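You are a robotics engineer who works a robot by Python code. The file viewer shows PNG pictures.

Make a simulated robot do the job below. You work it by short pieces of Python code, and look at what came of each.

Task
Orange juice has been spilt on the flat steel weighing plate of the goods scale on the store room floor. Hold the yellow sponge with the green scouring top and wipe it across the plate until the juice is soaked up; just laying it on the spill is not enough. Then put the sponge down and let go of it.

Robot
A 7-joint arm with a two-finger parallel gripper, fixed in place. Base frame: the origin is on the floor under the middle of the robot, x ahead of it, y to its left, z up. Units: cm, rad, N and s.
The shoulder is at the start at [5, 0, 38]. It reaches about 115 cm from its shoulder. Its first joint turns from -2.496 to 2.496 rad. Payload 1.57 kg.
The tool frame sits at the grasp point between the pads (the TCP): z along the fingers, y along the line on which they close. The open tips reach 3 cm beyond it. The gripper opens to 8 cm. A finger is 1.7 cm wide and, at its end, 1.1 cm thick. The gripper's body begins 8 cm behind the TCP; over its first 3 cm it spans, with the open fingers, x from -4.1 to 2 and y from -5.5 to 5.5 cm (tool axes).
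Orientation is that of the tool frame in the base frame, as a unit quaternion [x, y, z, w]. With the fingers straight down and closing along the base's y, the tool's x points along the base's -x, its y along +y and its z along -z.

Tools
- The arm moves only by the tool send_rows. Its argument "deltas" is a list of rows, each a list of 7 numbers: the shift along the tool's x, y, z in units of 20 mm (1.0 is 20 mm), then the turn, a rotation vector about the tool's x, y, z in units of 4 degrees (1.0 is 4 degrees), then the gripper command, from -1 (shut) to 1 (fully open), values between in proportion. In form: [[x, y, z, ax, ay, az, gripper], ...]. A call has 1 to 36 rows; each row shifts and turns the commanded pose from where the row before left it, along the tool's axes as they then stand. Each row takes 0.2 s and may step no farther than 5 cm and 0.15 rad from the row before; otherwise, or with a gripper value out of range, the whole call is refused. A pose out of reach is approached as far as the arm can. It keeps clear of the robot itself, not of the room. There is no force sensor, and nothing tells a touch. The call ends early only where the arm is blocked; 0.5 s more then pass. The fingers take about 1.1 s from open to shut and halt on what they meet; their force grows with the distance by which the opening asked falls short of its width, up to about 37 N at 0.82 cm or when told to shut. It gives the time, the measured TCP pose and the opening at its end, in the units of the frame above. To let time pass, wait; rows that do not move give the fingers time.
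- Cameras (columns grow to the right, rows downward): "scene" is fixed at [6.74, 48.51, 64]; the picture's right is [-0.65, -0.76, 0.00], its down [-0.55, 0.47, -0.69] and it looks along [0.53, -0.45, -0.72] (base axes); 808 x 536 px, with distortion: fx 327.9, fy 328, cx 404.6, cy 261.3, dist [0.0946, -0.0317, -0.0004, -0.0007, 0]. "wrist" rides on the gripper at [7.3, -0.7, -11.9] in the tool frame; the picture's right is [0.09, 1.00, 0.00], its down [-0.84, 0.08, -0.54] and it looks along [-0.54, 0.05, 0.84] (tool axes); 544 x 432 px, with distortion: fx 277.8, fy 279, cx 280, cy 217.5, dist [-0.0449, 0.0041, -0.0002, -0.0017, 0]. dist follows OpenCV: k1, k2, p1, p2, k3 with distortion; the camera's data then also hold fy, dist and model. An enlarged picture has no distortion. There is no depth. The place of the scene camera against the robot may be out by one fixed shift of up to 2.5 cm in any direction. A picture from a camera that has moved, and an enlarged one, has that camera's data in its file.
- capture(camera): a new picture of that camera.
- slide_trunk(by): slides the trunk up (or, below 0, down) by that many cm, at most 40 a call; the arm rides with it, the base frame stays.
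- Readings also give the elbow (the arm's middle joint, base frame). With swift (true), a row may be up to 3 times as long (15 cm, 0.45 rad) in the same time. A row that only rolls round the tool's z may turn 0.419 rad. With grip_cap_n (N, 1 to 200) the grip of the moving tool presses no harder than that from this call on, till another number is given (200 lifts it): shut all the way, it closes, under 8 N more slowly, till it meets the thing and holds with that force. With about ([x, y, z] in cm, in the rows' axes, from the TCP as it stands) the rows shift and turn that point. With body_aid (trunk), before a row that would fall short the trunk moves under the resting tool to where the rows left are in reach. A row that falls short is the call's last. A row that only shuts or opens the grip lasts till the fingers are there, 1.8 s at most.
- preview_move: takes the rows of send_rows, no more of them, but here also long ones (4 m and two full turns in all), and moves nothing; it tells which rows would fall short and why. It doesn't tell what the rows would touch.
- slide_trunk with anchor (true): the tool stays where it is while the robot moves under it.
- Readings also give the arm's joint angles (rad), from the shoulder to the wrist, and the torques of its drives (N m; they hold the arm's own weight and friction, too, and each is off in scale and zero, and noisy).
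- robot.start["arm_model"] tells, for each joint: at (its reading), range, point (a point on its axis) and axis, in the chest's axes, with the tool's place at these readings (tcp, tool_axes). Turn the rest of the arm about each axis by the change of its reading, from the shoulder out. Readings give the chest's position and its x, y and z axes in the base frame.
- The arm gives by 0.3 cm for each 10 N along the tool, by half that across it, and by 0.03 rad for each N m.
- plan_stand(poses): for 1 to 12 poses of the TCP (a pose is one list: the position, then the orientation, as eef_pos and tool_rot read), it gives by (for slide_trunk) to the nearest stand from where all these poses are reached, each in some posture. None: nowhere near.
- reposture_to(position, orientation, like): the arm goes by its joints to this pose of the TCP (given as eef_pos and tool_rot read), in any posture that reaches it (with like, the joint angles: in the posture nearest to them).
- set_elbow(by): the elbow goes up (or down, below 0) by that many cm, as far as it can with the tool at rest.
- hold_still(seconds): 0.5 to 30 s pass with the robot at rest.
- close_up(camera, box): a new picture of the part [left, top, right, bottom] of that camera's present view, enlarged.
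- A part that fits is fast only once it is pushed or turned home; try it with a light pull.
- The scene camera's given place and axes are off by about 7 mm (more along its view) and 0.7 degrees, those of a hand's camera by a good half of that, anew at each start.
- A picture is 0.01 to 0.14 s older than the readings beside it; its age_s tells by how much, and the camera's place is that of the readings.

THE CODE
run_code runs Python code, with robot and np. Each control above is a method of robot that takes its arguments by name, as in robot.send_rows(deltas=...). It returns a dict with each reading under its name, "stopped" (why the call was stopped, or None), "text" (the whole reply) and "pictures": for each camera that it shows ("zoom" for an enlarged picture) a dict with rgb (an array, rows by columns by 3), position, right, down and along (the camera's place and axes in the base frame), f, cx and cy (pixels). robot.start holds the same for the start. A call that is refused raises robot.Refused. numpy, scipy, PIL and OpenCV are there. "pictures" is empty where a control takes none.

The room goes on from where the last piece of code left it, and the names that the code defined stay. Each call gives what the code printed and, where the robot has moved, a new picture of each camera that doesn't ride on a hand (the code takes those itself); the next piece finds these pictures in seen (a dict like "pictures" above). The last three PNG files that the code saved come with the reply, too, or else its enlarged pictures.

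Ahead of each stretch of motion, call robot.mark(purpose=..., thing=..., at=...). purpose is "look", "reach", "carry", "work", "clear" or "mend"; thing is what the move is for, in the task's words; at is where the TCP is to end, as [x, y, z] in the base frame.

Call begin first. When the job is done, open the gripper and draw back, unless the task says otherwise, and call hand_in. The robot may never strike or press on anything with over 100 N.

Request:
begin()

```text
The code runs in /workdir/runs/start0.
time: 0.0
eef_pos: [43.29, 50.0, 37.65]
tool_rot: [0.0, 1.0, 0.0, -0.001]
grip_width: 8.01
joint angles: [-0.826, 0.281, -0.075, 0.286, 0.11, 0.382, 0.892]
joint torques: [-0.33, -15.02, 1.63, -3.27, -0.11, 0.11, -0.13]
elbow: [30.47, 34.12, 76.67]
trunk travel left (down, up): [-10.0, 11.0]
chest position: [0.08, 0.09, 46.5]
chest axes: [[1.0, 0.0, -0.0014], [0.0, 1.0, -0.0036], [0.0014, 0.0036, 1.0]]
at 0 s; pictures: scene
```

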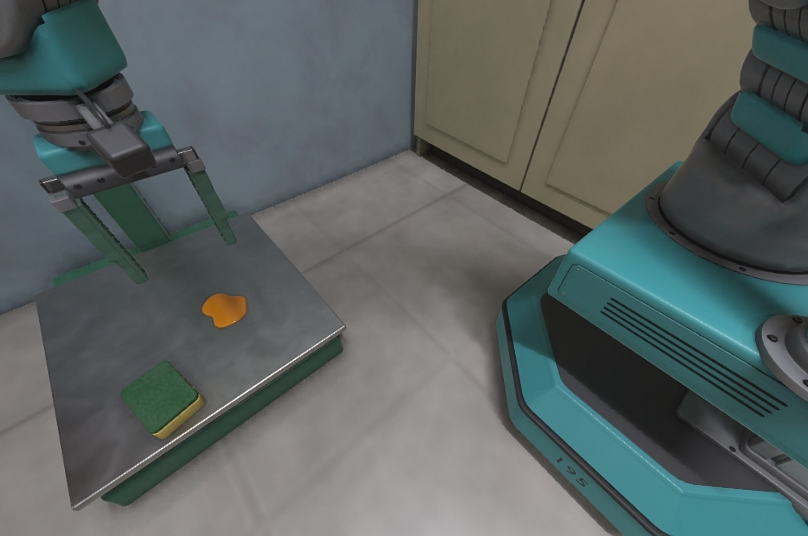

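```python
import numpy as np, cv2
from PIL import Image
print(robot.start.keys())
print(robot.start['text'])
print(robot.start['arm_model'])
s=robot.capture(camera='scene'); w=robot.capture(camera='wrist')
for r in (s,w):
    for k,p in r['pictures'].items():
        print(k,{a:b for a,b in p.items() if a!='rgb'})
S0=s['pictures']['scene'];W0=w['pictures']['wrist']
Image.fromarray(W0['rgb']).resize((1088,864),Image.LANCZOS).save('w0.png')
z=robot.close_up(camera='scene',box=[20,190,370,520])
Z0=z['pictures']['zoom']; print({a:b for a,b in Z0.items() if a!='rgb'},Z0['rgb'].shape)
Image.fromarray(Z0['rgb']).save('z0.png')
```

```text
dict_keys(['stopped', 'text', 'time', 'eef_pos', 'tool_rot', 'grip_width', 'joint angles', 'joint torques', 'elbow', 'trunk travel left (down, up)', 'chest position', 'chest axes', 'pictures', 'arm_model'])
time: 0.0
eef_pos: [43.29, 50.0, 37.65]
tool_rot: [0.0, 1.0, 0.0, -0.001]
grip_width: 8.01
joint angles: [-0.826, 0.281, -0.075, 0.286, 0.11, 0.382, 0.892]
joint torques: [-0.33, -15.02, 1.63, -3.27, -0.11, 0.11, -0.13]
elbow: [30.47, 34.12, 76.67]
trunk travel left (down, up): [-10.0, 11.0]
chest position: [0.08, 0.09, 46.5]
chest axes: [[1.0, 0.0, -0.0014], [0.0, 1.0, -0.0036], [0.0014, 0.0036, 1.0]]
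{'at': [-0.82519, 0.2817, -0.07505, 0.28641, 0.11065, 0.38188, 0.89239], 'range': [[-2.46091, 2.46091], [-0.41888, 0.64577], [-0.62832, 0.62832], [-0.29671, 0.64577], [-2.86234, 2.86234], [-0.68068, 0.68068], [-3.00197, 3.00197]], 'point': [[4.95, -0.14, -8.47], [8.88, 4.08, 13.05], [15.76, 12.31, 22.63], [30.61, 33.85, 30.53], [34.73, 38.98, 27.6], [43.18, 49.51, 13.2], [43.19, 49.55, 7.2]], 'axis': [[0.0014, 0.0036, -1.0], [-2.2042, 2.0351, 0.0043], [0.9027, 0.9808, -1.491], [-3.2088, 2.3557, -0.393], [0.5724, 0.7118, -0.407], [-2.3356, 1.8828, 0.008], [0.0017, 0.0064, -1.0]], 'slides': [False, False, False, False, False, False, False], 'tcp': [43.21, 49.65, -8.3], 'tool_axes': [[-1.0, 0.0, -0.0017], [0.0, 1.0, 0.0064], [0.0017, 0.0064, -1.0]]}
scene {'position': array([ 6.74, 48.51, 64.  ]), 'right': array([-0.6497, -0.7602,  0.    ]), 'down': array([-0.5483,  0.4686, -0.6927]), 'along': array([ 0.5266, -0.45  , -0.7213]), 'f': 327.9, 'cx': 404.6, 'cy': 261.3, 'fy': 328.0, 'dist': array([ 0.0946, -0.0317, -0.0004, -0.0007,  0.    ]), 'model': 'radial', 'age_s': 0.049}
wrist {'position': array([36.04, 49.33, 49.69]), 'right': array([-9.210e-02,  9.958e-01, -5.000e-04]), 'down': array([0.8374, 0.0776, 0.541 ]), 'along': array([ 0.5388,  0.0494, -0.841 ]), 'f': 277.8, 'cx': 280.0, 'cy': 217.5, 'fy': 279.0, 'dist': array([-0.0449,  0.0041, -0.0002, -0.0017,  0.    ]), 'model': 'radial', 'age_s': 0.028}
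{'position': array([ 6.74, 48.51, 64.  ]), 'right': array([-0.6497, -0.7602,  0.    ]), 'down': array([-0.5483,  0.4686, -0.6927]), 'along': array([ 0.5266, -0.45  , -0.7213]), 'f': 554.1, 'cx': 670.1, 'cy': 119.7, 'age_s': 0.049} (539, 808, 3)
at 0 s; pictures: w0.png, z0.png
```

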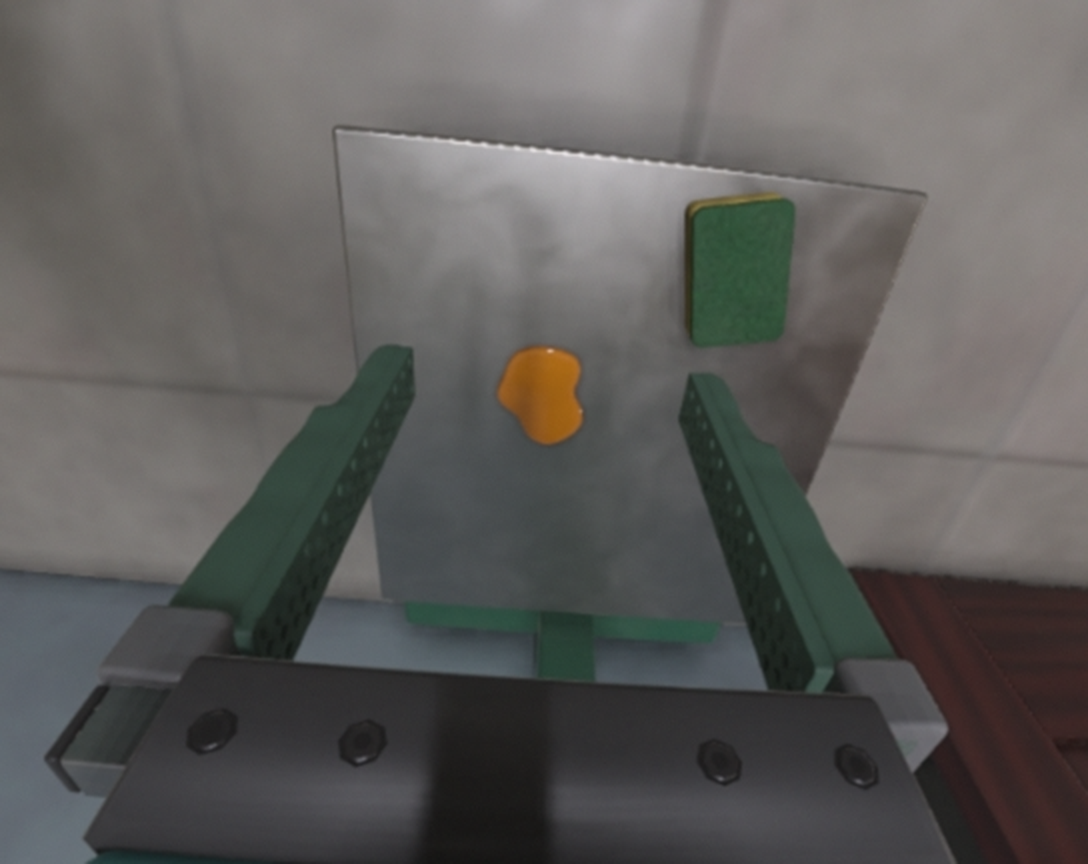

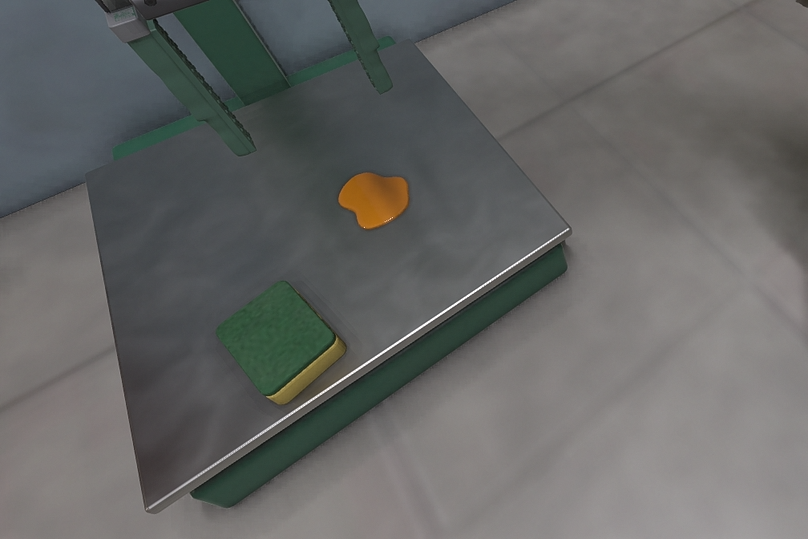

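```python
def zoom(cam,box,name):
    z=robot.close_up(camera=cam,box=box)['pictures']['zoom']
    Image.fromarray(z['rgb']).save(name)
    print(name,z['rgb'].shape,{a:b for a,b in z.items() if a!='rgb'})
    return z
ZS1=zoom('scene',[100,345,235,450],'zs1.png')
ZW1=zoom('wrist',[310,80,430,190],'zw1.png')
ZW2=zoom('wrist',[150,40,480,330],'zw2.png')
```

```text
zs1.png (539, 808, 3) {'position': array([ 6.74, 48.51, 64.  ]), 'right': array([-0.6497, -0.7602,  0.    ]), 'down': array([-0.5483,  0.4686, -0.6927]), 'along': array([ 0.5266, -0.45  , -0.7213]), 'f': 1736.2, 'cx': 1596.0, 'cy': -419.6, 'age_s': 0.049}
zw1.png (435, 544, 3) {'position': array([36.04, 49.33, 49.69]), 'right': array([-9.210e-02,  9.958e-01, -5.000e-04]), 'down': array([0.8374, 0.0776, 0.541 ]), 'along': array([ 0.5388,  0.0494, -0.841 ]), 'f': 1069.7, 'cx': -83.1, 'cy': 540.8, 'age_s': 0.028}
zw2.png (435, 544, 3) {'position': array([36.04, 49.33, 49.69]), 'right': array([-9.210e-02,  9.958e-01, -5.000e-04]), 'down': array([0.8374, 0.0776, 0.541 ]), 'along': array([ 0.5388,  0.0494, -0.841 ]), 'f': 402.2, 'cx': 216.5, 'cy': 267.3, 'age_s': 0.028}
at 0 s; pictures: zs1.png, zw1.png, zw2.png
```

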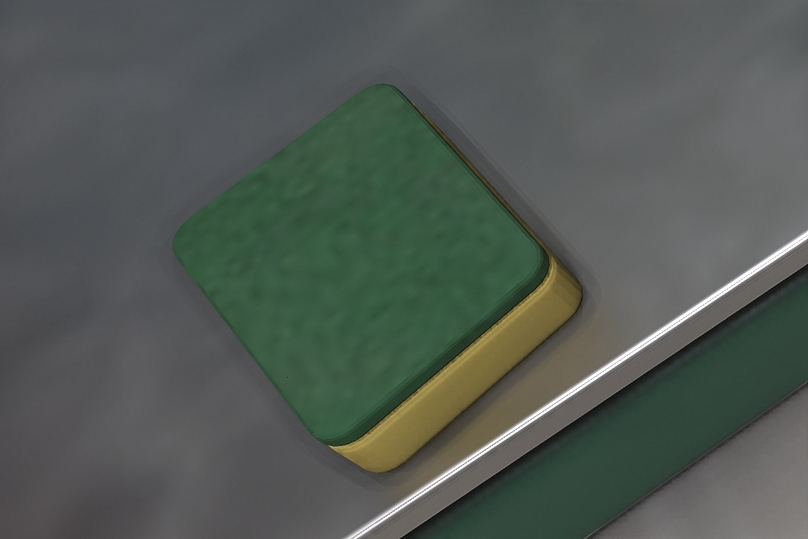

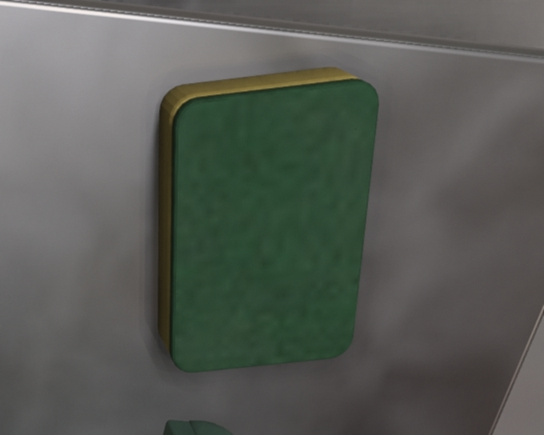

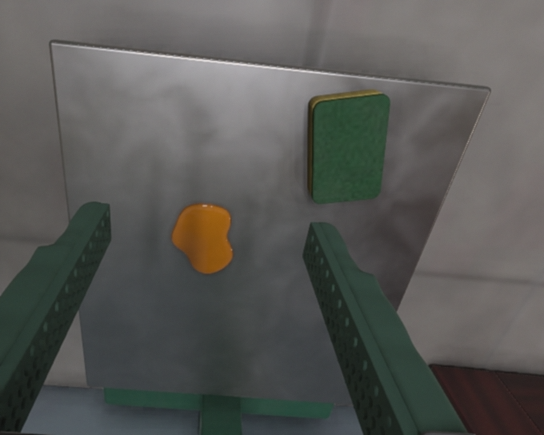

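```python
def ray(p,uv):
    u,v=uv
    if 'dist' in p:
        K=np.array([[p['f'],0,p['cx']],[0,p['fy'],p['cy']],[0,0,1.]])
        x,y=cv2.undistortPoints(np.array([[[u,v]]],float),K,np.array(p['dist']))[0,0]
    else:
        x=(u-p['cx'])/p['f'];y=(v-p['cy'])/p['f']
    d=x*p['right']+y*p['down']+p['along']
    return np.array(p['position'],float),d/np.linalg.norm(d)
def tri(*obs):
    A=np.zeros((3,3));b=np.zeros(3);R=[ray(*o) for o in obs]
    for o,d in R:
        M=np.eye(3)-np.outer(d,d);A+=M;b+=M@o
    X=np.linalg.solve(A,b)
    return X.round(2),[round(float(np.linalg.norm(np.cross(X-o,d))),2) for o,d in R]
def onz(p,uv,z):
    o,d=ray(p,uv);return (o+d*(z-o[2])/d[2]).round(2)
def proj(p,X):
    d=np.array(X,float)-p['position'];c=np.array([d@p['right'],d@p['down'],d@p['along']])
    if 'dist' in p:
        K=np.array([[p['f'],0,p['cx']],[0,p['fy'],p['cy']],[0,0,1.]])
        return cv2.projectPoints(c[None],np.zeros(3),np.zeros(3),K,np.array(p['dist']))[0].ravel()
    return np.array([p['cx']+p['f']*c[0]/c[2],p['cy']+p['f']*c[1]/c[2]])
print('plate nr right',tri((Z0,(571,229)),(ZW2,(51,41))))
print('plate nr left',tri((Z0,(146,510)),(ZW2,(491,88))))
print('plate far right',tri((Z0,(414,41)),(ZW2,(88,387))))
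print('sponge',tri((ZS1,(556,263)),(ZW1,(175,99))),tri((ZS1,(324,447)),(ZW1,(381,78))),tri((ZS1,(165,243)),(ZW1,(351,356))),tri((ZS1,(386,76)),(ZW1,(172,373))))
def orange(p):
    h=cv2.cvtColor(p['rgb'],cv2.COLOR_RGB2HSV)
    return ((h[...,0]>7)&(h[...,0]<21)&(h[...,1]>150)&(h[...,2]>70))
for p in (Z0,ZW2):
    m=orange(p);n,l,st,c=cv2.connectedComponentsWithStats(m.astype(np.uint8));k=1+np.argmax(st[1:,4]);print(c[k],st[k])
print(tri((Z0,(374,199)),(ZW2,(205,237))))
print('fingertips', proj(S0,[43.29,54.5,34.65]),proj(S0,[43.29,45.5,34.65]),proj(Z0,[43.29,54.5,34.65]),proj(Z0,[43.29,45.5,34.65]))
print(proj(W0,[43.29,54.5,34.65])*2,proj(W0,[43.29,45.5,34.65])*2)
```

```text
plate nr right (array([39.7 , 35.2 , 10.86]), [0.41, 0.41])
plate nr left (array([39.8 , 74.58, 10.81]), [0.26, 0.26])
plate far right (array([82.71, 34.98, 11.3 ]), [0.5, 0.5])
sponge (array([41.71, 57.93, 14.35]), [0.05, 0.05]) (array([40.55, 64.19, 14.4 ]), [0.15, 0.15]) (array([49.63, 66.23, 14.28]), [0.21, 0.21]) (array([50.48, 59.74, 15.08]), [0.14, 0.14])
[374.47903977 198.72196345] [ 339  173   70   57 2791]
[203.97169508 236.32807977] [ 172  204   61   69 3109]
(array([55.65, 49.95, 13.55]), [0.0, 0.0])
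fingertips [147.50095473 289.3576157 ] [232.12876413 252.262863  ] [254.39692219 165.19641688] [385.45729558 104.84190263]
[707.59457944 379.99407003] [408.51418634 354.69484878]
at 0 s; pictures: none, as the robot has not moved
```

```python
for z in (10.86,12,13):
    print(z)
    for a,b in [((571,229),(51,41)),((146,510),(491,88)),((414,41),(88,387)),((374.5,198.7),(204,236.3))]:
        print(onz(Z0,a,z),onz(ZW2,b,z))
ZF=zoom('scene',[20,130,260,300],'zf.png')
ZC=zoom('scene',[190,200,360,380],'zc.png')
ZW3=zoom('wrist',[160,140,390,260],'zw3.png')
```

```text
10.86
[39.86 34.78 10.86] [39.62 35.63 10.86]
[39.91 74.84 10.86] [39.72 74.24 10.86]
[83.92 34.42 10.86] [82.73 35.3  10.86]
[58.26 49.96 10.86] [57.03 49.88 10.86]
12
[39.14 35.08 12.  ] [39.51 36.03 12.  ]
[39.2  74.27 12.  ] [39.61 73.51 12.  ]
[82.27 34.72 12.  ] [81.36 35.71 12.  ]
[57.15 49.93 12.  ] [56.41 49.86 12.  ]
13
[38.52 35.34 13.  ] [39.42 36.39 13.  ]
[38.58 73.78 13.  ] [39.52 72.87 13.  ]
[80.82 34.98 13.  ] [80.16 36.07 13.  ]
[56.18 49.9  13.  ] [55.87 49.85 13.  ]
zf.png (539, 808, 3) {'position': array([ 6.74, 48.51, 64.  ]), 'right': array([-0.6497, -0.7602,  0.    ]), 'down': array([-0.5483,  0.4686, -0.6927]), 'along': array([ 0.5266, -0.45  , -0.7213]), 'f': 1067.4, 'cx': 1217.3, 'cy': 414.9, 'age_s': 0.049}
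zc.png (539, 808, 3) {'position': array([ 6.74, 48.51, 64.  ]), 'right': array([-0.6497, -0.7602,  0.    ]), 'down': array([-0.5483,  0.4686, -0.6927]), 'along': array([ 0.5266, -0.45  , -0.7213]), 'f': 991.5, 'cx': 784.0, 'cy': 184.3, 'age_s': 0.049}
zw3.png (435, 544, 3) {'position': array([36.04, 49.33, 49.69]), 'right': array([-9.210e-02,  9.958e-01, -5.000e-04]), 'down': array([0.8374, 0.0776, 0.541 ]), 'along': array([ 0.5388,  0.0494, -0.841 ]), 'f': 650.0, 'cx': 283.2, 'cy': 258.8, 'age_s': 0.028}
at 0 s; pictures: zf.png, zc.png, zw3.png
```

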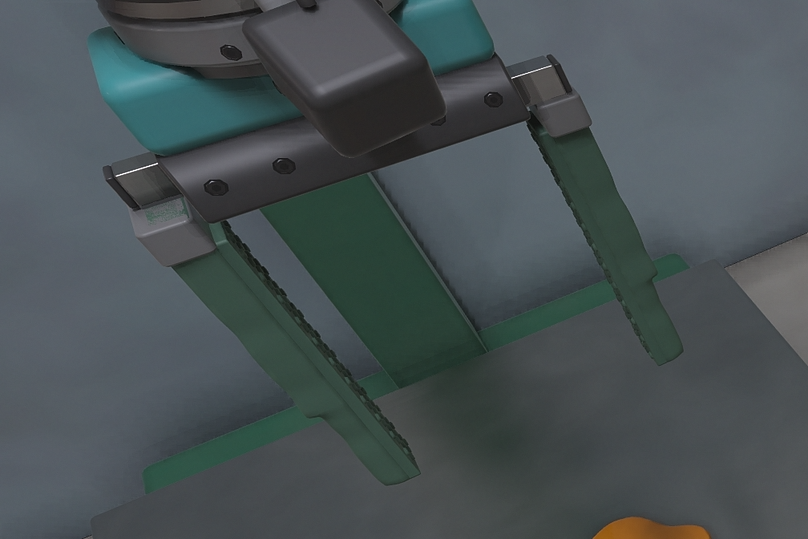

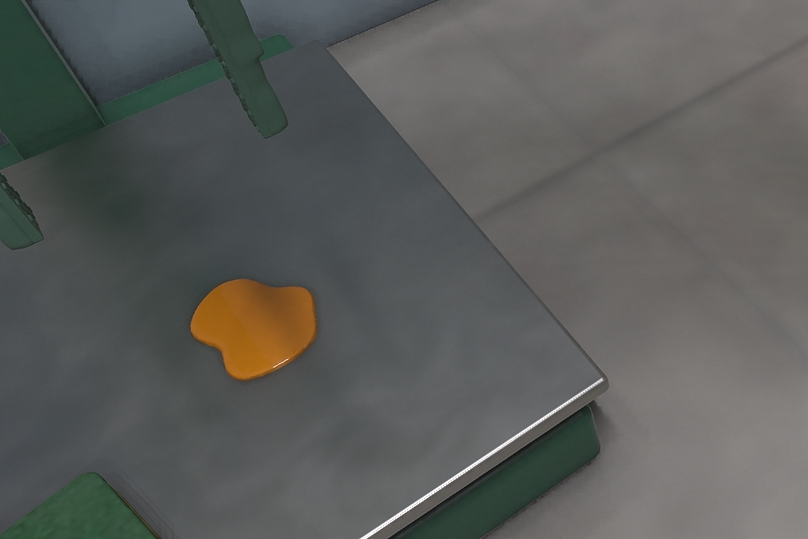

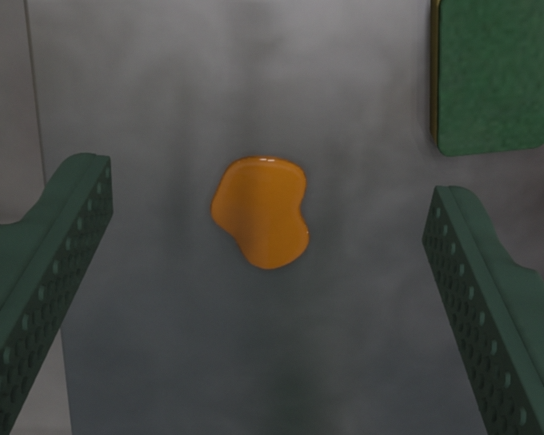

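```python
from scipy.optimize import least_squares
from scipy.spatial.transform import Rotation as Rot
def adj(p,t,r):
    R=Rot.from_rotvec(r).as_matrix();q=dict(p)
    q['position']=p['position']+t
    for k in('right','down','along'):q[k]=R@p[k]
    return q
def cen(p):
    m=orange(p);n,l,st,c=cv2.connectedComponentsWithStats(m.astype(np.uint8));k=1+np.argmax(st[1:,4]);return c[k]
plate=[((Z0,(571,229)),(ZW2,(51,41))),((Z0,(146,510)),(ZW2,(491,88))),((Z0,(414,41)),(ZW2,(87,387))),((ZC,cen(ZC)),(ZW3,cen(ZW3)))]
spg=[((ZS1,(556,263)),(ZW1,(175,99))),((ZS1,(324,447)),(ZW1,(381,78))),((ZS1,(165,243)),(ZW1,(351,356))),((ZS1,(386,76)),(ZW1,(172,373)))]
scr=[((ZF,(215,187)),(W0,(857/2-.25,765/2-.25))),((ZF,(284,166)),(W0,(719/2-.25,761/2-.25))),((ZF,(493,99)),(W0,(212/2-.25,731/2-.25)))]
def res(x,verbose=False):
    ts,rs,tw,rw=x[0:3],x[3:6],x[6:9],x[9:12];zp,zs,hw,ztip=x[12:16]
    P=x[16:].reshape(-1,3);out=[]
    S=lambda p:adj(p,ts,rs);W=lambda p:adj(p,tw,rw)
    def e(p,X,uv,sig):out.extend((proj(p,X)-np.array(uv))/p['f']/sig)
    for i,(a,b) in enumerate(plate+spg+scr):
        sg=0.002 if i<4 else (0.003 if i<8 else 0.003)
        e(S(a[0]),P[i],a[1],sg);e(W(b[0]),P[i],b[1],sg)
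        if i<3:out.append((P[i,2]-zp)/.05)
        elif i==3:out.append((P[i,2]-zp-.1)/.1)
        elif i<8:out.append((P[i,2]-zs)/.1)
    out+= [(P[8,1]+P[10,1]-100)/.15,(P[8,2]-P[10,2])/.05,(P[8,0]-P[10,0])/.05]
    e(S(ZF),[43.29-hw,54,ztip],(420,475),.003);e(S(ZF),[43.29-hw,46,ztip],(660,365),.003)
    for y,a,b in((46,(110,156),(113,212)),(54,(436,186),(422,240))):
        e(W(ZW3),[43.29-hw,y,ztip],a,.005);e(W(ZW3),[43.29+hw,y,ztip],b,.005)
    out+=list(ts/1.3)+list(rs/.01)+list(tw/.3)+list(rw/.006)+[(hw-.8)/.2,(ztip-34.65)/.15]
    return np.array(out)
x0=np.r_[np.zeros(12),11,14.4,.8,34.65,np.concatenate([tri(*o)[0] for o in plate+spg+scr])]
f=least_squares(res,x0);x=f.x
sd=np.sqrt(np.diag(np.linalg.inv(f.jac.T@f.jac)))
np.set_printoptions(precision=3,suppress=True,linewidth=150)
print(f.cost);print(x[:16]);print(sd[:16]);print(x[16:].reshape(-1,3));print(f.fun.round(1))
```

```text
10.157333752204421
[ 0.681  0.25  -1.968  0.001  0.002  0.002 -0.302  0.276 -0.329 -0.002  0.002  0.002 10.73  13.727  0.782 34.758]
[0.398 0.225 0.315 0.004 0.005 0.005 0.102 0.07  0.165 0.004 0.005 0.004 0.505 0.488 0.044 0.136]
[[39.246 35.839 10.727]
 [39.262 74.298 10.727]
 [81.932 35.503 10.725]
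 [56.551 50.196 10.868]
 [41.339 58.14  13.723]
 [40.166 64.331 13.747]
 [49.163 66.325 13.709]
 [50.455 60.124 13.729]
 [41.42  53.299 46.419]
 [41.438 51.795 46.409]
 [41.413 46.654 46.416]]
[-1.   0.9 -0.8  0.1 -0.1  0.3 -0.1  0.3  0.1 -0.  -1.1 -0.7 -0.5 -0.7 -0.1  1.7  0.7  0.9  1.   0.4 -0.2 -0.1 -0.1 -0.1 -0.   0.   0.5 -0.3  0.2
  0.2 -0.1 -0.6  0.2 -0.3 -0.2  0.2  0.1  0.1  0.1  0.   0.  -0.2  0.1 -0.1 -0.2 -0.4 -0.  -0.1  0.2 -0.1  0.1  0.1 -0.3  0.1  0.1  0.3 -0.4 -0.5
  0.6  0.1  0.1  0.1  0.3 -0.3 -0.4 -0.  -0.4  0.5  0.2 -1.5  0.1  0.2  0.2 -1.   0.9 -1.1 -0.4  0.4  0.3 -0.1  0.7]
at 0 s; pictures: none, as the robot has not moved
```

```python
XB=x.copy()
Sadj=lambda p:adj(p,XB[0:3],XB[3:6])
Wadj0=lambda p:adj(p,XB[6:9],XB[9:12])
def spill_outline(p,z):
    m=orange(p).astype(np.uint8);cs,_=cv2.findContours(m,cv2.RETR_EXTERNAL,cv2.CHAIN_APPROX_NONE)
    c=max(cs,key=cv2.contourArea)[:,0];return np.array([onz(p,uv,z) for uv in c])
O=spill_outline(Wadj0(ZW3),10.85);print(O.min(0),O.max(0))
O2=spill_outline(Sadj(ZC),10.85);print(O2.min(0),O2.max(0))
RD=Rot.from_quat([0,1,0,0])
def Ryaw(deg):return Rot.from_euler('z',deg,degrees=True)*RD
cmd={'p':np.array(robot.start['eef_pos'],float),'R':Rot.from_quat(robot.start['tool_rot'])}
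def rows_for(poses,p=None,R=None):
    p=cmd['p'] if p is None else p;R=cmd['R'] if R is None else R;rows=[]
    for q,Q,g in poses:
        q=np.array(q,float)
        rows.append([*(R.inv().apply(q-p)/2.0),*((R.inv()*Q).as_rotvec()/np.radians(4)),g]);p,R=q,Q
    return [[float(v) for v in r] for r in rows]
def go(poses,**kw):
    r=robot.send_rows(deltas=rows_for(poses),**kw)
    cmd['p']=np.array(poses[-1][0],float);cmd['R']=poses[-1][1]
    print(r['text']);print('commanded',cmd['p'],'rot err deg',np.degrees((Rot.from_quat(r['tool_rot'])*cmd['R'].inv()).as_rotvec()))
    return r
def bez(P,n):
    from math import comb
    P=np.array(P,float);k=len(P)-1;t=np.linspace(0,1,400)
    C=sum(comb(k,i)*((1-t)**(k-i)*t**i)[:,None]*P[i] for i in range(k+1))
    L=np.r_[0,np.cumsum(np.linalg.norm(np.diff(C,axis=0),axis=1))];L/=L[-1]
    u=np.arange(1,n+1)/n;s=u*u*(3-2*u)
    return [np.array([np.interp(a,L,C[:,j]) for j in range(3)]) for a in s],s
pre=np.array([45.28,62.23,21.5])
pts,ss=bez([cmd['p'],[45.28,62.23,31],pre],10)
reach=[(p,Ryaw(12.4*min(1,s/0.9)),1) for p,s in zip(pts,ss)]
test=reach+[([45.28,62.23,14.5],Ryaw(12.4),1),([56.5,60,16],Ryaw(0),1),([56.5,58,14.3],Ryaw(0),1),([56.5,42,14.3],Ryaw(0),1),([59,58,14.3],Ryaw(0),1),([45.28,62.23,14.5],Ryaw(12.4),1),([45.28,62.23,30],Ryaw(12.4),1)]
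print(robot.preview_move(deltas=rows_for(test))['text'])
```

```text
[52.64 46.62 10.85] [61.17 53.4  10.85]
[52.83 46.68 10.85] [61.58 53.55 10.85]
would fall short: row 12, 13, 15, 16 (row 12: the arm can't take that pose from this posture; short by 4.8 cm and 0.087 rad; another posture of the arm reaches the last pose; with body_aid the robot looks for a place from which the rows are in reach)
at 0 s; pictures: scene
```

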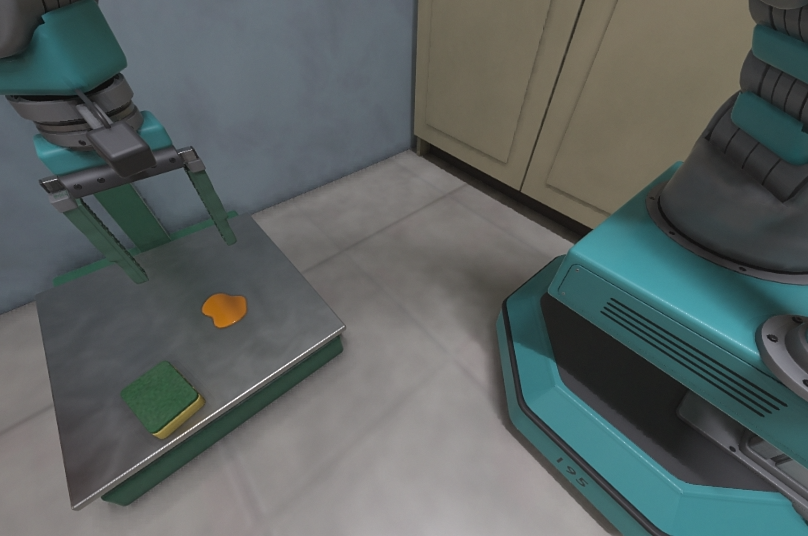

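```python
def pose(p,R):return [float(v) for v in (*p,*R.as_quat())]
for P in ([[45.28,62.23,14.5]],[[56.9,50,14.3]],[[56.9,55,14.3]],[[56.9,57,14.3]],[[56.9,59,14.3]],[[60,50,14.3]],[[63,50,14.3]],[[66,50,14.3]],[[59,58,14.3]],[[56.9,42,14.3]]):
    try:
        r=robot.plan_stand(poses=[pose(p,Ryaw(0)) for p in P]);print(P,round(np.hypot(P[0][0]-5,P[0][1]),1),r['text'])
    except Exception as e:print(P,e)
for p in ([56.9,50,14.3],[56.9,52,14.3],[56.9,54,14.3],[56.9,56,14.3],[60,50,14.3],[63,50,14.3]):
    print(p,robot.preview_move(deltas=rows_for(reach+[([45.28,62.23,14.5],Ryaw(12.4),1),([50,50,14.5],Ryaw(0),1),(p,Ryaw(0),1)]))['text'])
```

```text
[[45.28, 62.23, 14.5]] 74.1 by: 0.0
[[56.9, 50, 14.3]] 72.1 by: 0.0
[[56.9, 55, 14.3]] 75.6 by: 0.0
[[56.9, 57, 14.3]] 77.1 by: -10.0
[[56.9, 59, 14.3]] 78.6 by: None
[[60, 50, 14.3]] 74.3 by: 0.0
[[63, 50, 14.3]] 76.6 by: 0.0
[[66, 50, 14.3]] 78.9 by: None
[[59, 58, 14.3]] 79.2 by: None
[[56.9, 42, 14.3]] 66.8 by: 0.0
[56.9, 50, 14.3] every row is in reach
[56.9, 52, 14.3] every row is in reach
[56.9, 54, 14.3] every row is in reach
[56.9, 56, 14.3] every row is in reach
[60, 50, 14.3] every row is in reach
[63, 50, 14.3] every row is in reach
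at 0 s; pictures: scene
```

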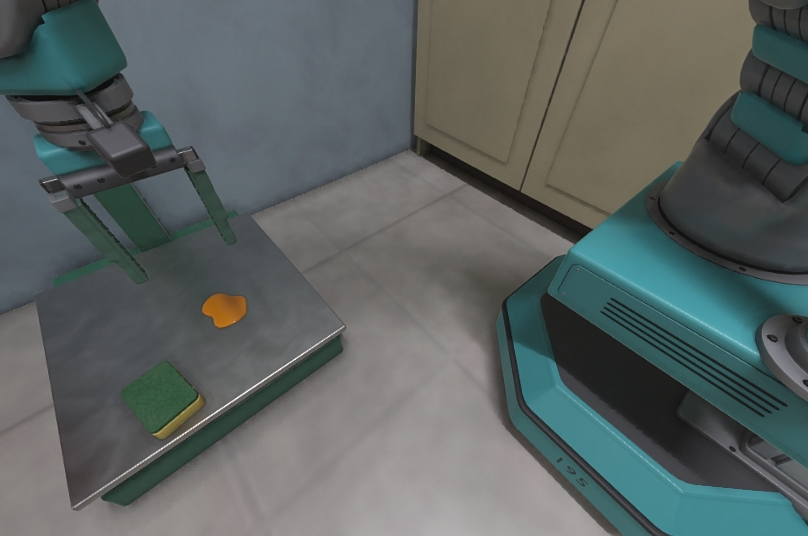

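```python
t=reach+[([45.28,62.23,14.5],Ryaw(12.4),1),([51,56,14.3],Ryaw(12.4),1),([56.9,50,14.3],Ryaw(12.4),1),([63,43.5,14.3],Ryaw(12.4),1),([52.5,57,14.3],Ryaw(12.4),1),([45.28,62.23,14.5],Ryaw(12.4),1),([45.28,62.23,30],Ryaw(12.4),1)]
print(robot.preview_move(deltas=rows_for(t))['text'])
robot.mark(purpose='reach',thing='yellow sponge with the green scouring top',at=[45.28,62.23,14.7])
r1=go(reach)
W1=robot.capture(camera='wrist')['pictures']['wrist']
print({a:b for a,b in W1.items() if a!='rgb'})
Image.fromarray(W1['rgb']).resize((1088,864),Image.LANCZOS).save('w1.png')
ZW4=zoom('wrist',[170,50,400,290],'zw4.png')
ZS2=zoom('scene',[60,290,260,460],'zs2.png')
```

```text
every row is in reach
time: 3.1
eef_pos: [45.32, 62.05, 21.53]
tool_rot: [-0.108, 0.994, -0.001, -0.001]
grip_width: 8.01
joint angles: [-0.81, 0.492, -0.129, 0.079, 0.024, 0.449, 0.843]
joint torques: [-0.61, -18.62, 0.92, -2.39, -0.21, -0.12, -0.21]
elbow: [34.47, 42.62, 57.56]
joints allow a turn about the tool's z of: [2.269, -3.84]
trunk travel left (down, up): [-10.0, 11.0]
chest position: [0.09, 0.12, 46.5]
chest axes: [[1.0, 0.0, -0.0017], [0.0, 1.0, -0.0044], [0.0017, 0.0044, 1.0]]
commanded [45.28 62.23 21.5 ] rot err deg [-0.126  0.102  0.002]
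{'position': array([38.3 , 59.95, 33.38]), 'right': array([-0.305,  0.952, -0.003]), 'down': array([0.8  , 0.258, 0.541]), 'along': array([ 0.516,  0.163, -0.841]), 'f': 277.8, 'cx': 280.0, 'cy': 217.5, 'fy': 279.0, 'dist': array([-0.045,  0.004, -0.   , -0.002,  0.   ]), 'model': 'radial', 'age_s': 0.046}
zw4.png (435, 544, 3) {'position': array([38.3 , 59.95, 33.38]), 'right': array([-0.305,  0.952, -0.003]), 'down': array([0.8  , 0.258, 0.541]), 'along': array([ 0.516,  0.163, -0.841]), 'f': 494.7, 'cx': 261.8, 'cy': 304.8, 'age_s': 0.046}
zs2.png (539, 808, 3) {'position': array([ 6.74, 48.51, 64.  ]), 'right': array([-0.65, -0.76,  0.  ]), 'down': array([-0.548,  0.469, -0.693]), 'along': array([ 0.527, -0.45 , -0.721]), 'f': 1077.7, 'cx': 1164.0, 'cy': -89.1, 'age_s': 0.066}
at 3 s; pictures: scene, w1.png, zw4.png, zs2.png
```

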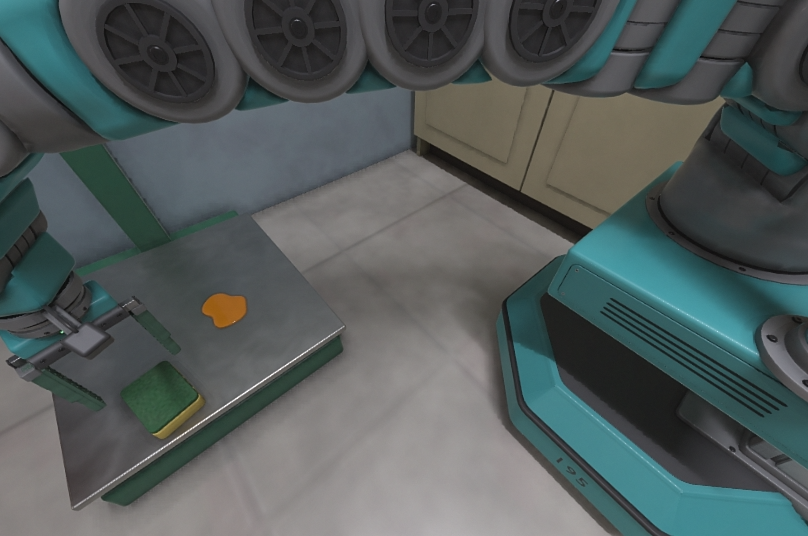

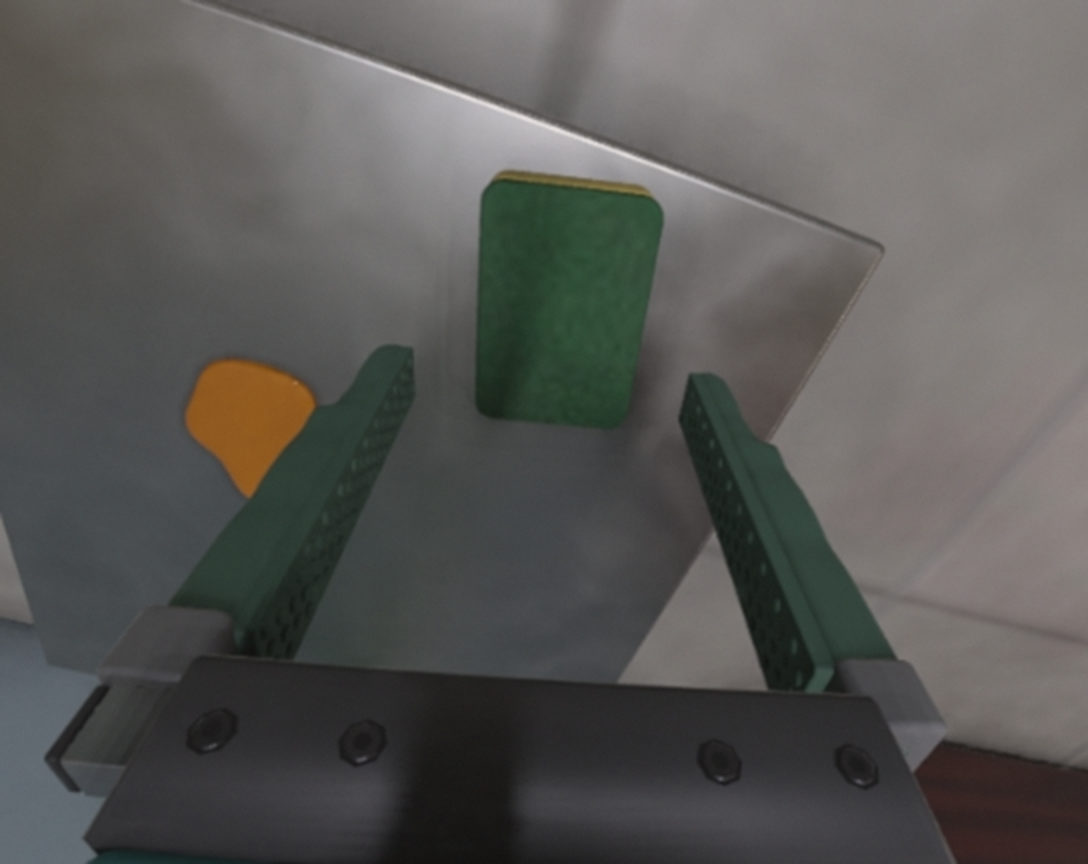

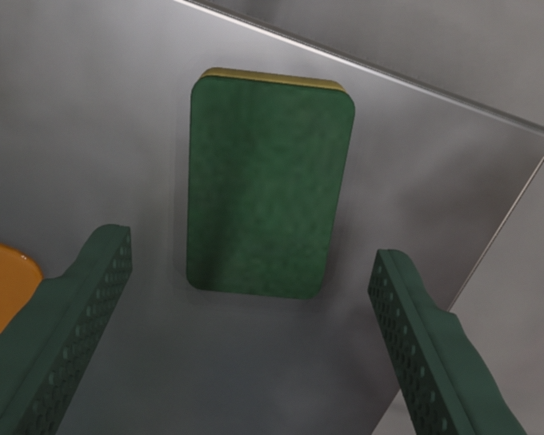

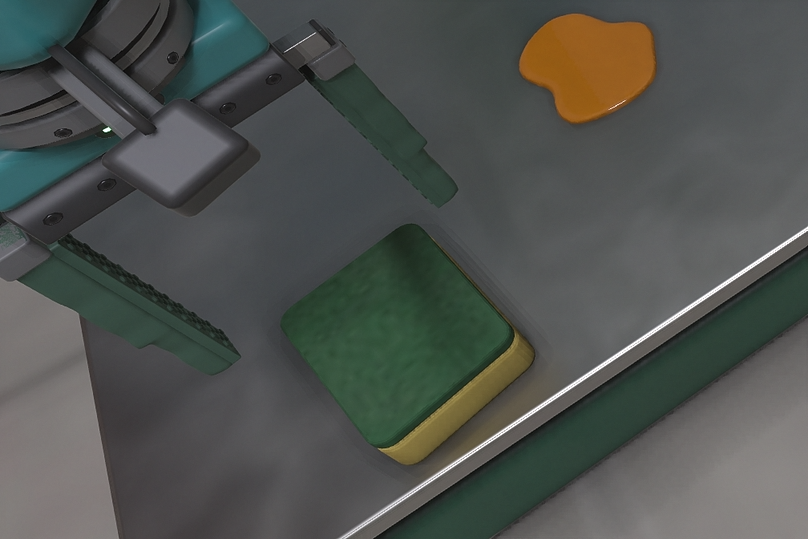

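```python
R0=Rot.from_quat(robot.start['tool_rot']);p0=np.array(robot.start['eef_pos'])
R1=Rot.from_quat(r1['tool_rot']);p1=np.array(r1['eef_pos'])
def Wat(p,R,tw,rw):
    M=R*R0.inv();return adj(p,M.apply(tw),M.apply(rw))
extra={1:(W1,(885/2-.25,246/2-.25)),2:(W1,(47/2-.25,664/2-.25)),4:(ZW4,(191,75)),5:(ZW4,(358,93)),6:(ZW4,(320,299)),7:(ZW4,(185,288))}
scr2={8:(53,218),9:(106,185),10:(272,79)}
def res2(x):
    out=list(res(x));ts,rs,tw,rw=x[0:3],x[3:6],x[6:9],x[9:12];hw,ztip=x[14:16];P=x[16:].reshape(-1,3)
    def e(p,X,uv,sig):out.extend((proj(p,X)-np.array(uv))/p['f']/sig)
    for i,(p,uv) in extra.items():e(Wat(p,R1,tw,rw),P[i],uv,.004)
    mv=lambda X:p1+(R1*R0.inv()).apply(np.array(X)-p0)
    S=adj(ZS2,ts,rs)
    for i,uv in scr2.items():e(S,mv(P[i]),uv,.003)
    e(S,mv([43.29-hw,54,ztip]),(240,357),.003);e(S,mv([43.29-hw,46,ztip]),(439,208),.003)
    return np.array(out)
f=least_squares(res2,XB);x=f.x
sd=np.sqrt(np.diag(np.linalg.inv(f.jac.T@f.jac)))
print(f.cost);print(x[:16]);print(sd[:16]);P=x[16:].reshape(-1,3);print(P);print(f.fun.round(1))
c=P[4:8].mean(0);ax=(P[7]+P[6]-P[4]-P[5])/2;ay=(P[5]+P[6]-P[4]-P[7])/2
print(c,np.linalg.norm(ax),np.linalg.norm(ay),np.degrees(np.arctan2(ax[1],ax[0])),np.degrees(np.arctan2(-ay[0],ay[1])))
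XB2=x.copy()
print('in tool',R1.inv().apply(c-p1))
```

```text
21.755176131223383
[ 0.429  0.284 -1.377 -0.005  0.011  0.005 -0.26   0.339 -0.238 -0.009  0.006  0.005  9.724 12.75   0.804 34.728]
[0.228 0.175 0.205 0.002 0.004 0.004 0.082 0.052 0.156 0.002 0.003 0.004 0.236 0.248 0.042 0.135]
[[39.296 35.225  9.73 ]
 [39.117 74.617  9.726]
 [82.924 35.127  9.707]
 [56.963 50.06   9.855]
 [41.406 58.248 12.73 ]
 [40.073 64.512 12.795]
 [49.241 66.573 12.726]
 [50.646 60.232 12.748]
 [41.491 53.392 46.438]
 [41.548 51.89  46.414]
 [41.507 46.684 46.473]]
[-0.2  1.4 -0.6  0.5  0.1  0.6  0.2 -0.1 -0.4  0.  -1.4 -1.3  0.  -1.6 -0.3  1.6  0.5  0.9  0.8  0.3 -0.6  0.5  0.2  0.4 -0.2  0.1  1.3 -0.3 -0.3
  0.4 -0.2 -0.   0.3 -1.1 -0.2  0.1  0.4  0.  -0.3 -0.   0.1 -0.1  0.1  0.2 -0.3 -0.1  0.1 -0.1 -0.1  0.2  0.  -0.2  0.5 -0.7 -0.3  0.1 -1.3 -1.3
  0.6  0.7 -0.6  0.6 -0.  -0.2 -0.6 -0.1 -0.2  0.3  0.2 -1.1 -0.5  1.1  0.5 -0.9  1.1 -0.8 -1.5  1.1  0.9  0.   0.5  0.5  1.  -0.8  0.8 -0.6 -0.3
 -0.4  0.6 -0.6  0.9 -0.2  0.5  0.1 -0.5  0.2 -0.8  0.6 -0.2  0.5 -0.9 -0.7  0.5]
[45.342 62.391 12.75 ] 9.423292657737235 6.449815623373922 12.395279150080759 12.255874827160303
in tool [-0.114  0.344  8.779]
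at 3 s; pictures: none, as the robot has not moved
```

```python
RG=Ryaw(12.4)
a=cmd['p'].copy();b=np.array([45.32,62.47,13.9])
pts,ss=bez([a,[b[0],b[1],19.5],b],7)
robot.mark(purpose='reach',thing='yellow sponge with the green scouring top',at=[float(v) for v in b])
r2=go([(p,RG,1) for p in pts])
ZW5=zoom('wrist',[120,60,440,330],'zw5.png')
ZS3=zoom('scene',[70,330,240,460],'zs3.png')
```

```text
time: 4.8
eef_pos: [45.32, 62.23, 13.97]
tool_rot: [-0.108, 0.994, -0.002, -0.001]
grip_width: 8.01
joint angles: [-0.815, 0.55, -0.126, 0.047, -0.021, 0.435, 0.852]
joint torques: [0.25, -16.9, -0.63, -4.73, -0.09, 0.67, -0.08]
elbow: [34.81, 43.03, 50.63]
joints allow a turn about the tool's z of: [2.269, -3.84]
trunk travel left (down, up): [-10.0, 11.0]
chest position: [0.09, 0.13, 46.5]
chest axes: [[1.0, 0.0, -0.0018], [0.0, 1.0, -0.0045], [0.0018, 0.0045, 1.0]]
commanded [45.32 62.47 13.9 ] rot err deg [-0.24   0.089  0.002]
zw5.png (435, 544, 3) {'position': array([38.42, 60.28, 25.9 ]), 'right': array([-0.306,  0.952, -0.002]), 'down': array([0.8  , 0.258, 0.541]), 'along': array([ 0.516,  0.164, -0.841]), 'f': 437.0, 'cx': 270.8, 'cy': 254.4, 'age_s': 0.04}
zs3.png (539, 808, 3) {'position': array([ 6.74, 48.51, 64.  ]), 'right': array([-0.65, -0.76,  0.  ]), 'down': array([-0.548,  0.469, -0.693]), 'along': array([ 0.527, -0.45 , -0.721]), 'f': 1405.7, 'cx': 1416.0, 'cy': -277.7, 'age_s': 0.06}
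at 5 s; pictures: scene, zw5.png, zs3.png
```

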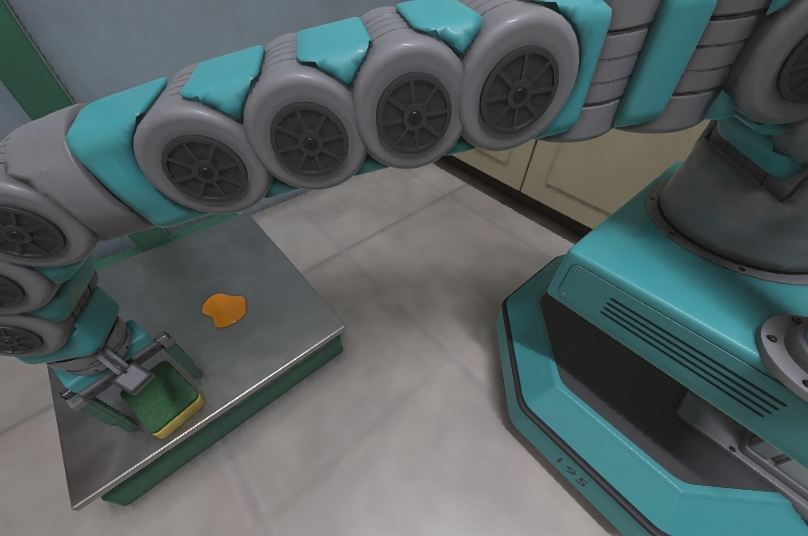

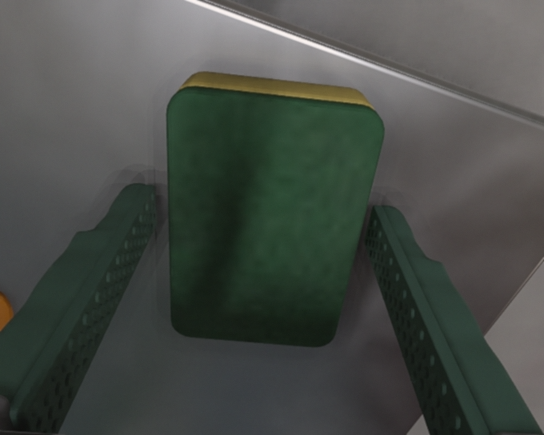

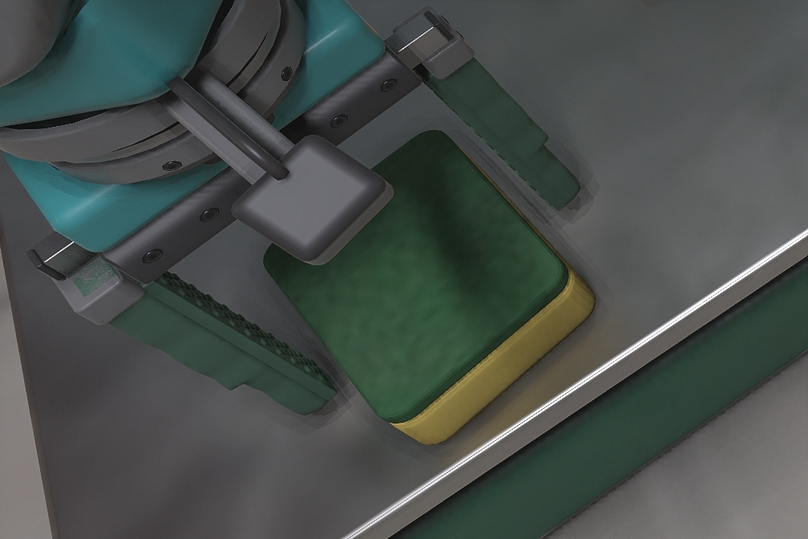

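```python
R2=Rot.from_quat(r2['tool_rot']);p2=np.array(r2['eef_pos'])
W2=robot.capture(camera='wrist')['pictures']['wrist']
Image.fromarray(W2['rgb']).resize((1088,864),Image.LANCZOS).save('w2.png')
def quad(p,guess):
    # sub-pixel corners of the green top from lines fitted to its edges
    im=p['rgb'].astype(float);g=(im[...,1]-np.maximum(im[...,0],im[...,2]))/(im.sum(2)+1)
    from scipy.ndimage import map_coordinates,gaussian_filter
    g=gaussian_filter(g,1);G=np.array(guess,float);c=G.mean(0);L=[]
    for i in range(4):
        a,b=G[i],G[(i+1)%4];d=(b-a)/np.linalg.norm(b-a);n=np.array([d[1],-d[0]]);n*=np.sign(n@(a-c));Q=[]
        for t in np.linspace(.18,.82,30):
            s=np.linspace(-7,7,57);xy=a+(b-a)*t+s[:,None]*n;v=map_coordinates(g,xy[:,::-1].T,order=1);Q.append(xy[np.argmin(np.gradient(v))])
        vx,vy,x0,y0=cv2.fitLine(np.array(Q,np.float32),cv2.DIST_L1,0,.01,.01).ravel();L.append(np.cross([x0,y0,1],[x0+vx,y0+vy,1]))
    return np.array([(lambda h:h[:2]/h[2])(np.cross(L[i-1],L[i])) for i in range(4)])
q0=quad(ZW1,[(175,99),(381,78),(351,356),(172,373)]);q1=quad(ZW4,[(191,75),(358,93),(320,299),(185,288)]);q2=quad(ZW5,[(167,85),(390,107),(331,348),(171,335)])
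print(q0,q1,q2)
tw,rw=XB2[6:9],XB2[9:12]
V=[(Wat(ZW1,R0,tw,rw),q0),(Wat(ZW4,R1,tw,rw),q1),(Wat(ZW5,R2,tw,rw),q2)]
for i in range(4):print(tri(*[(p,q[i]) for p,q in V]),tri(*[(p,q[i]) for p,q in V[1:]]),tri(*[(p,q[i]) for p,q in V[::2]]))
for z in(12.4,12.75,13.1,13.5):
    print(z,[np.round([np.linalg.norm(onz(p,q[0],z)-onz(p,q[1],z)),np.linalg.norm(onz(p,q[2],z)-onz(p,q[3],z)),np.linalg.norm(onz(p,q[0],z)-onz(p,q[3],z))],2) for p,q in V])
ZS4=zoom('scene',[165,350,225,410],'zs4.png')
```

```text
[[172.488 100.152]
 [381.274  75.469]
 [350.966 356.306]
 [169.486 374.148]] [[191.311  72.807]
 [357.878  91.957]
 [318.854 300.362]
 [185.265 287.6  ]] [[165.423  83.161]
 [390.857 107.705]
 [332.069 347.837]
 [170.876 334.738]]
(array([41.49, 58.27, 12.26]), [0.01, 0.08, 0.08]) (array([41.35, 58.36, 12.93]), [0.07, 0.07]) (array([41.54, 58.28, 12.19]), [0.04, 0.04])
(array([39.99, 64.47, 13.11]), [0.06, 0.04, 0.1]) (array([39.84, 64.2 , 14.28]), [0.01, 0.01]) (array([40.2 , 65.02, 11.66]), [0.04, 0.04])
(array([49.33, 66.62, 12.73]), [0.07, 0.1, 0.09]) (array([48.89, 66.41, 13.31]), [0.02, 0.02]) (array([49.42, 66.67, 12.66]), [0.06, 0.06])
(array([50.79, 60.28, 12.58]), [0.07, 0.11, 0.14]) (array([50.25, 60.31, 13.26]), [0.07, 0.07]) (array([50.88, 60.3 , 12.55]), [0.09, 0.09])
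12.4 [array([6.63, 6.61, 9.64]), array([6.47, 6.58, 9.6 ]), array([6.62, 6.65, 9.79])]
12.75 [array([6.57, 6.55, 9.55]), array([6.36, 6.46, 9.43]), array([6.45, 6.48, 9.53])]
13.1 [array([6.5 , 6.49, 9.45]), array([6.26, 6.35, 9.27]), array([6.26, 6.3 , 9.26])]
13.5 [array([6.42, 6.43, 9.36]), array([6.14, 6.23, 9.09]), array([6.08, 6.09, 8.98])]
zs4.png (539, 808, 3) {'position': array([ 6.74, 48.51, 64.  ]), 'right': array([-0.65, -0.76,  0.  ]), 'down': array([-0.548,  0.469, -0.693]), 'along': array([ 0.527, -0.45 , -0.721]), 'f': 3033.5, 'cx': 2265.2, 'cy': -787.0, 'age_s': 0.06}
at 5 s; pictures: w2.png, zs4.png
```

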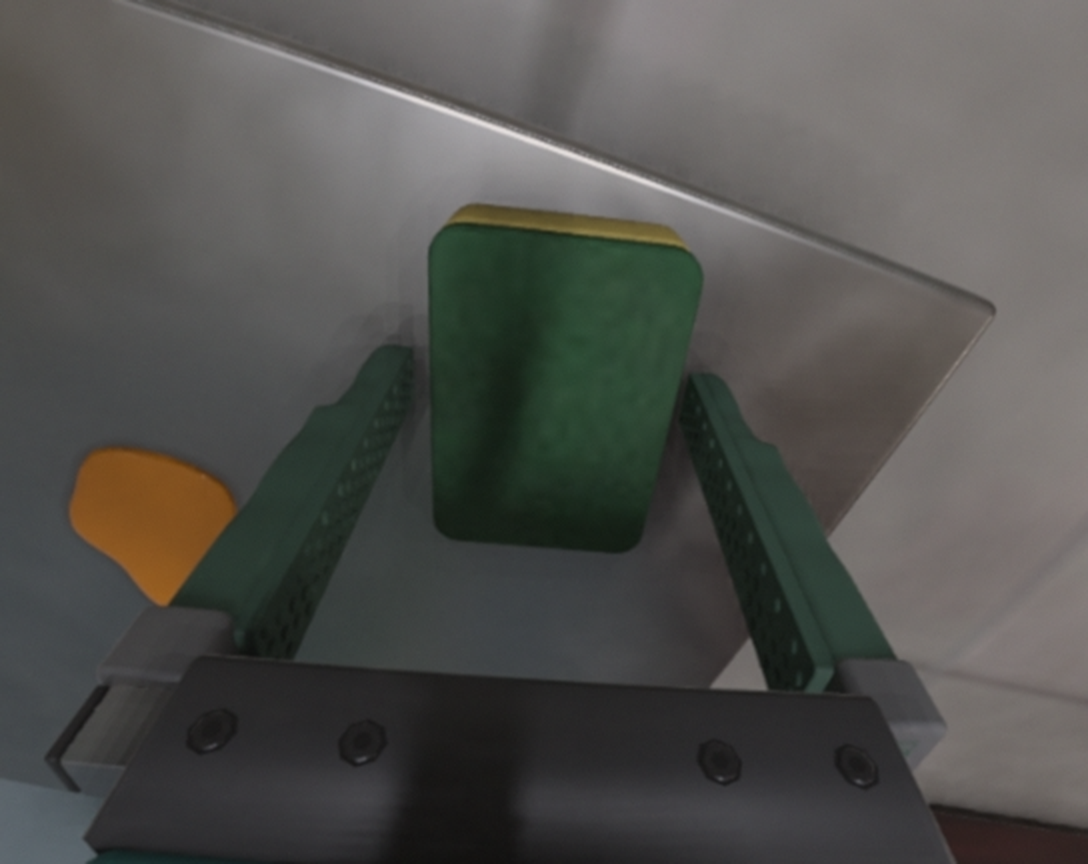

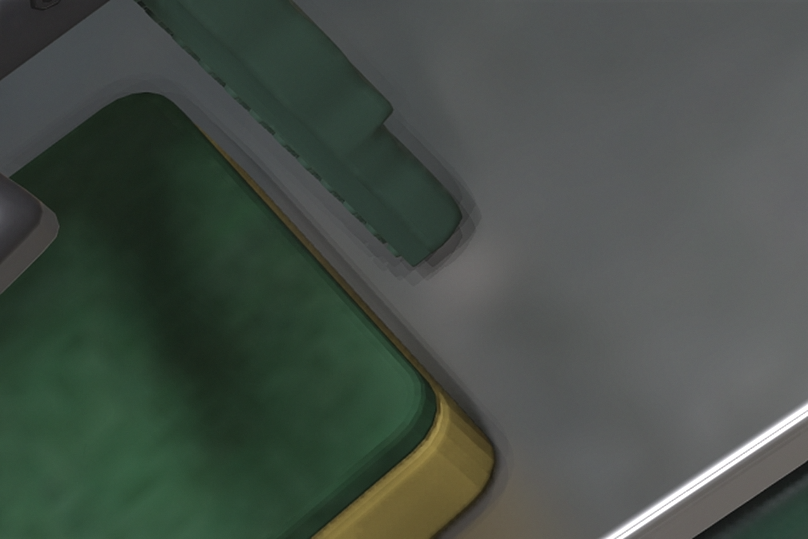

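```python
robot.mark(purpose='reach',thing='yellow sponge with the green scouring top',at=[float(v) for v in cmd['p']])
r3=go([(cmd['p'].copy(),RG,-1)],grip_cap_n=22)
ZW6=zoom('wrist',[120,60,440,330],'zw6.png')
ZS5=zoom('scene',[70,330,240,460],'zs5.png')
```

```text
time: 8.1
eef_pos: [45.44, 62.22, 14.02]
tool_rot: [-0.108, 0.994, -0.001, -0.001]
grip_width: 2.62
joint angles: [-0.813, 0.55, -0.126, 0.045, -0.021, 0.436, 0.852]
joint torques: [-0.75, -16.87, -0.45, -1.79, -0.3, -0.21, -0.14]
elbow: [34.81, 43.03, 50.63]
joints allow a turn about the tool's z of: [2.269, -3.84]
trunk travel left (down, up): [-10.0, 11.0]
chest position: [0.09, 0.12, 46.5]
chest axes: [[1.0, 0.0, -0.0017], [0.0, 1.0, -0.0043], [0.0017, 0.0043, 1.0]]
commanded [45.32 62.47 13.9 ] rot err deg [-0.126  0.102  0.002]
zw6.png (435, 544, 3) {'position': array([38.48, 60.27, 26.  ]), 'right': array([-0.303,  0.953, -0.002]), 'down': array([0.801, 0.256, 0.541]), 'along': array([ 0.516,  0.163, -0.841]), 'f': 437.0, 'cx': 270.8, 'cy': 254.4, 'age_s': 0.024}
zs5.png (539, 808, 3) {'position': array([ 6.74, 48.51, 64.  ]), 'right': array([-0.65, -0.76,  0.  ]), 'down': array([-0.548,  0.469, -0.693]), 'along': array([ 0.527, -0.45 , -0.721]), 'f': 1405.7, 'cx': 1416.0, 'cy': -277.7, 'age_s': 0.045}
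at 8 s; pictures: scene, zw6.png, zs5.png
```

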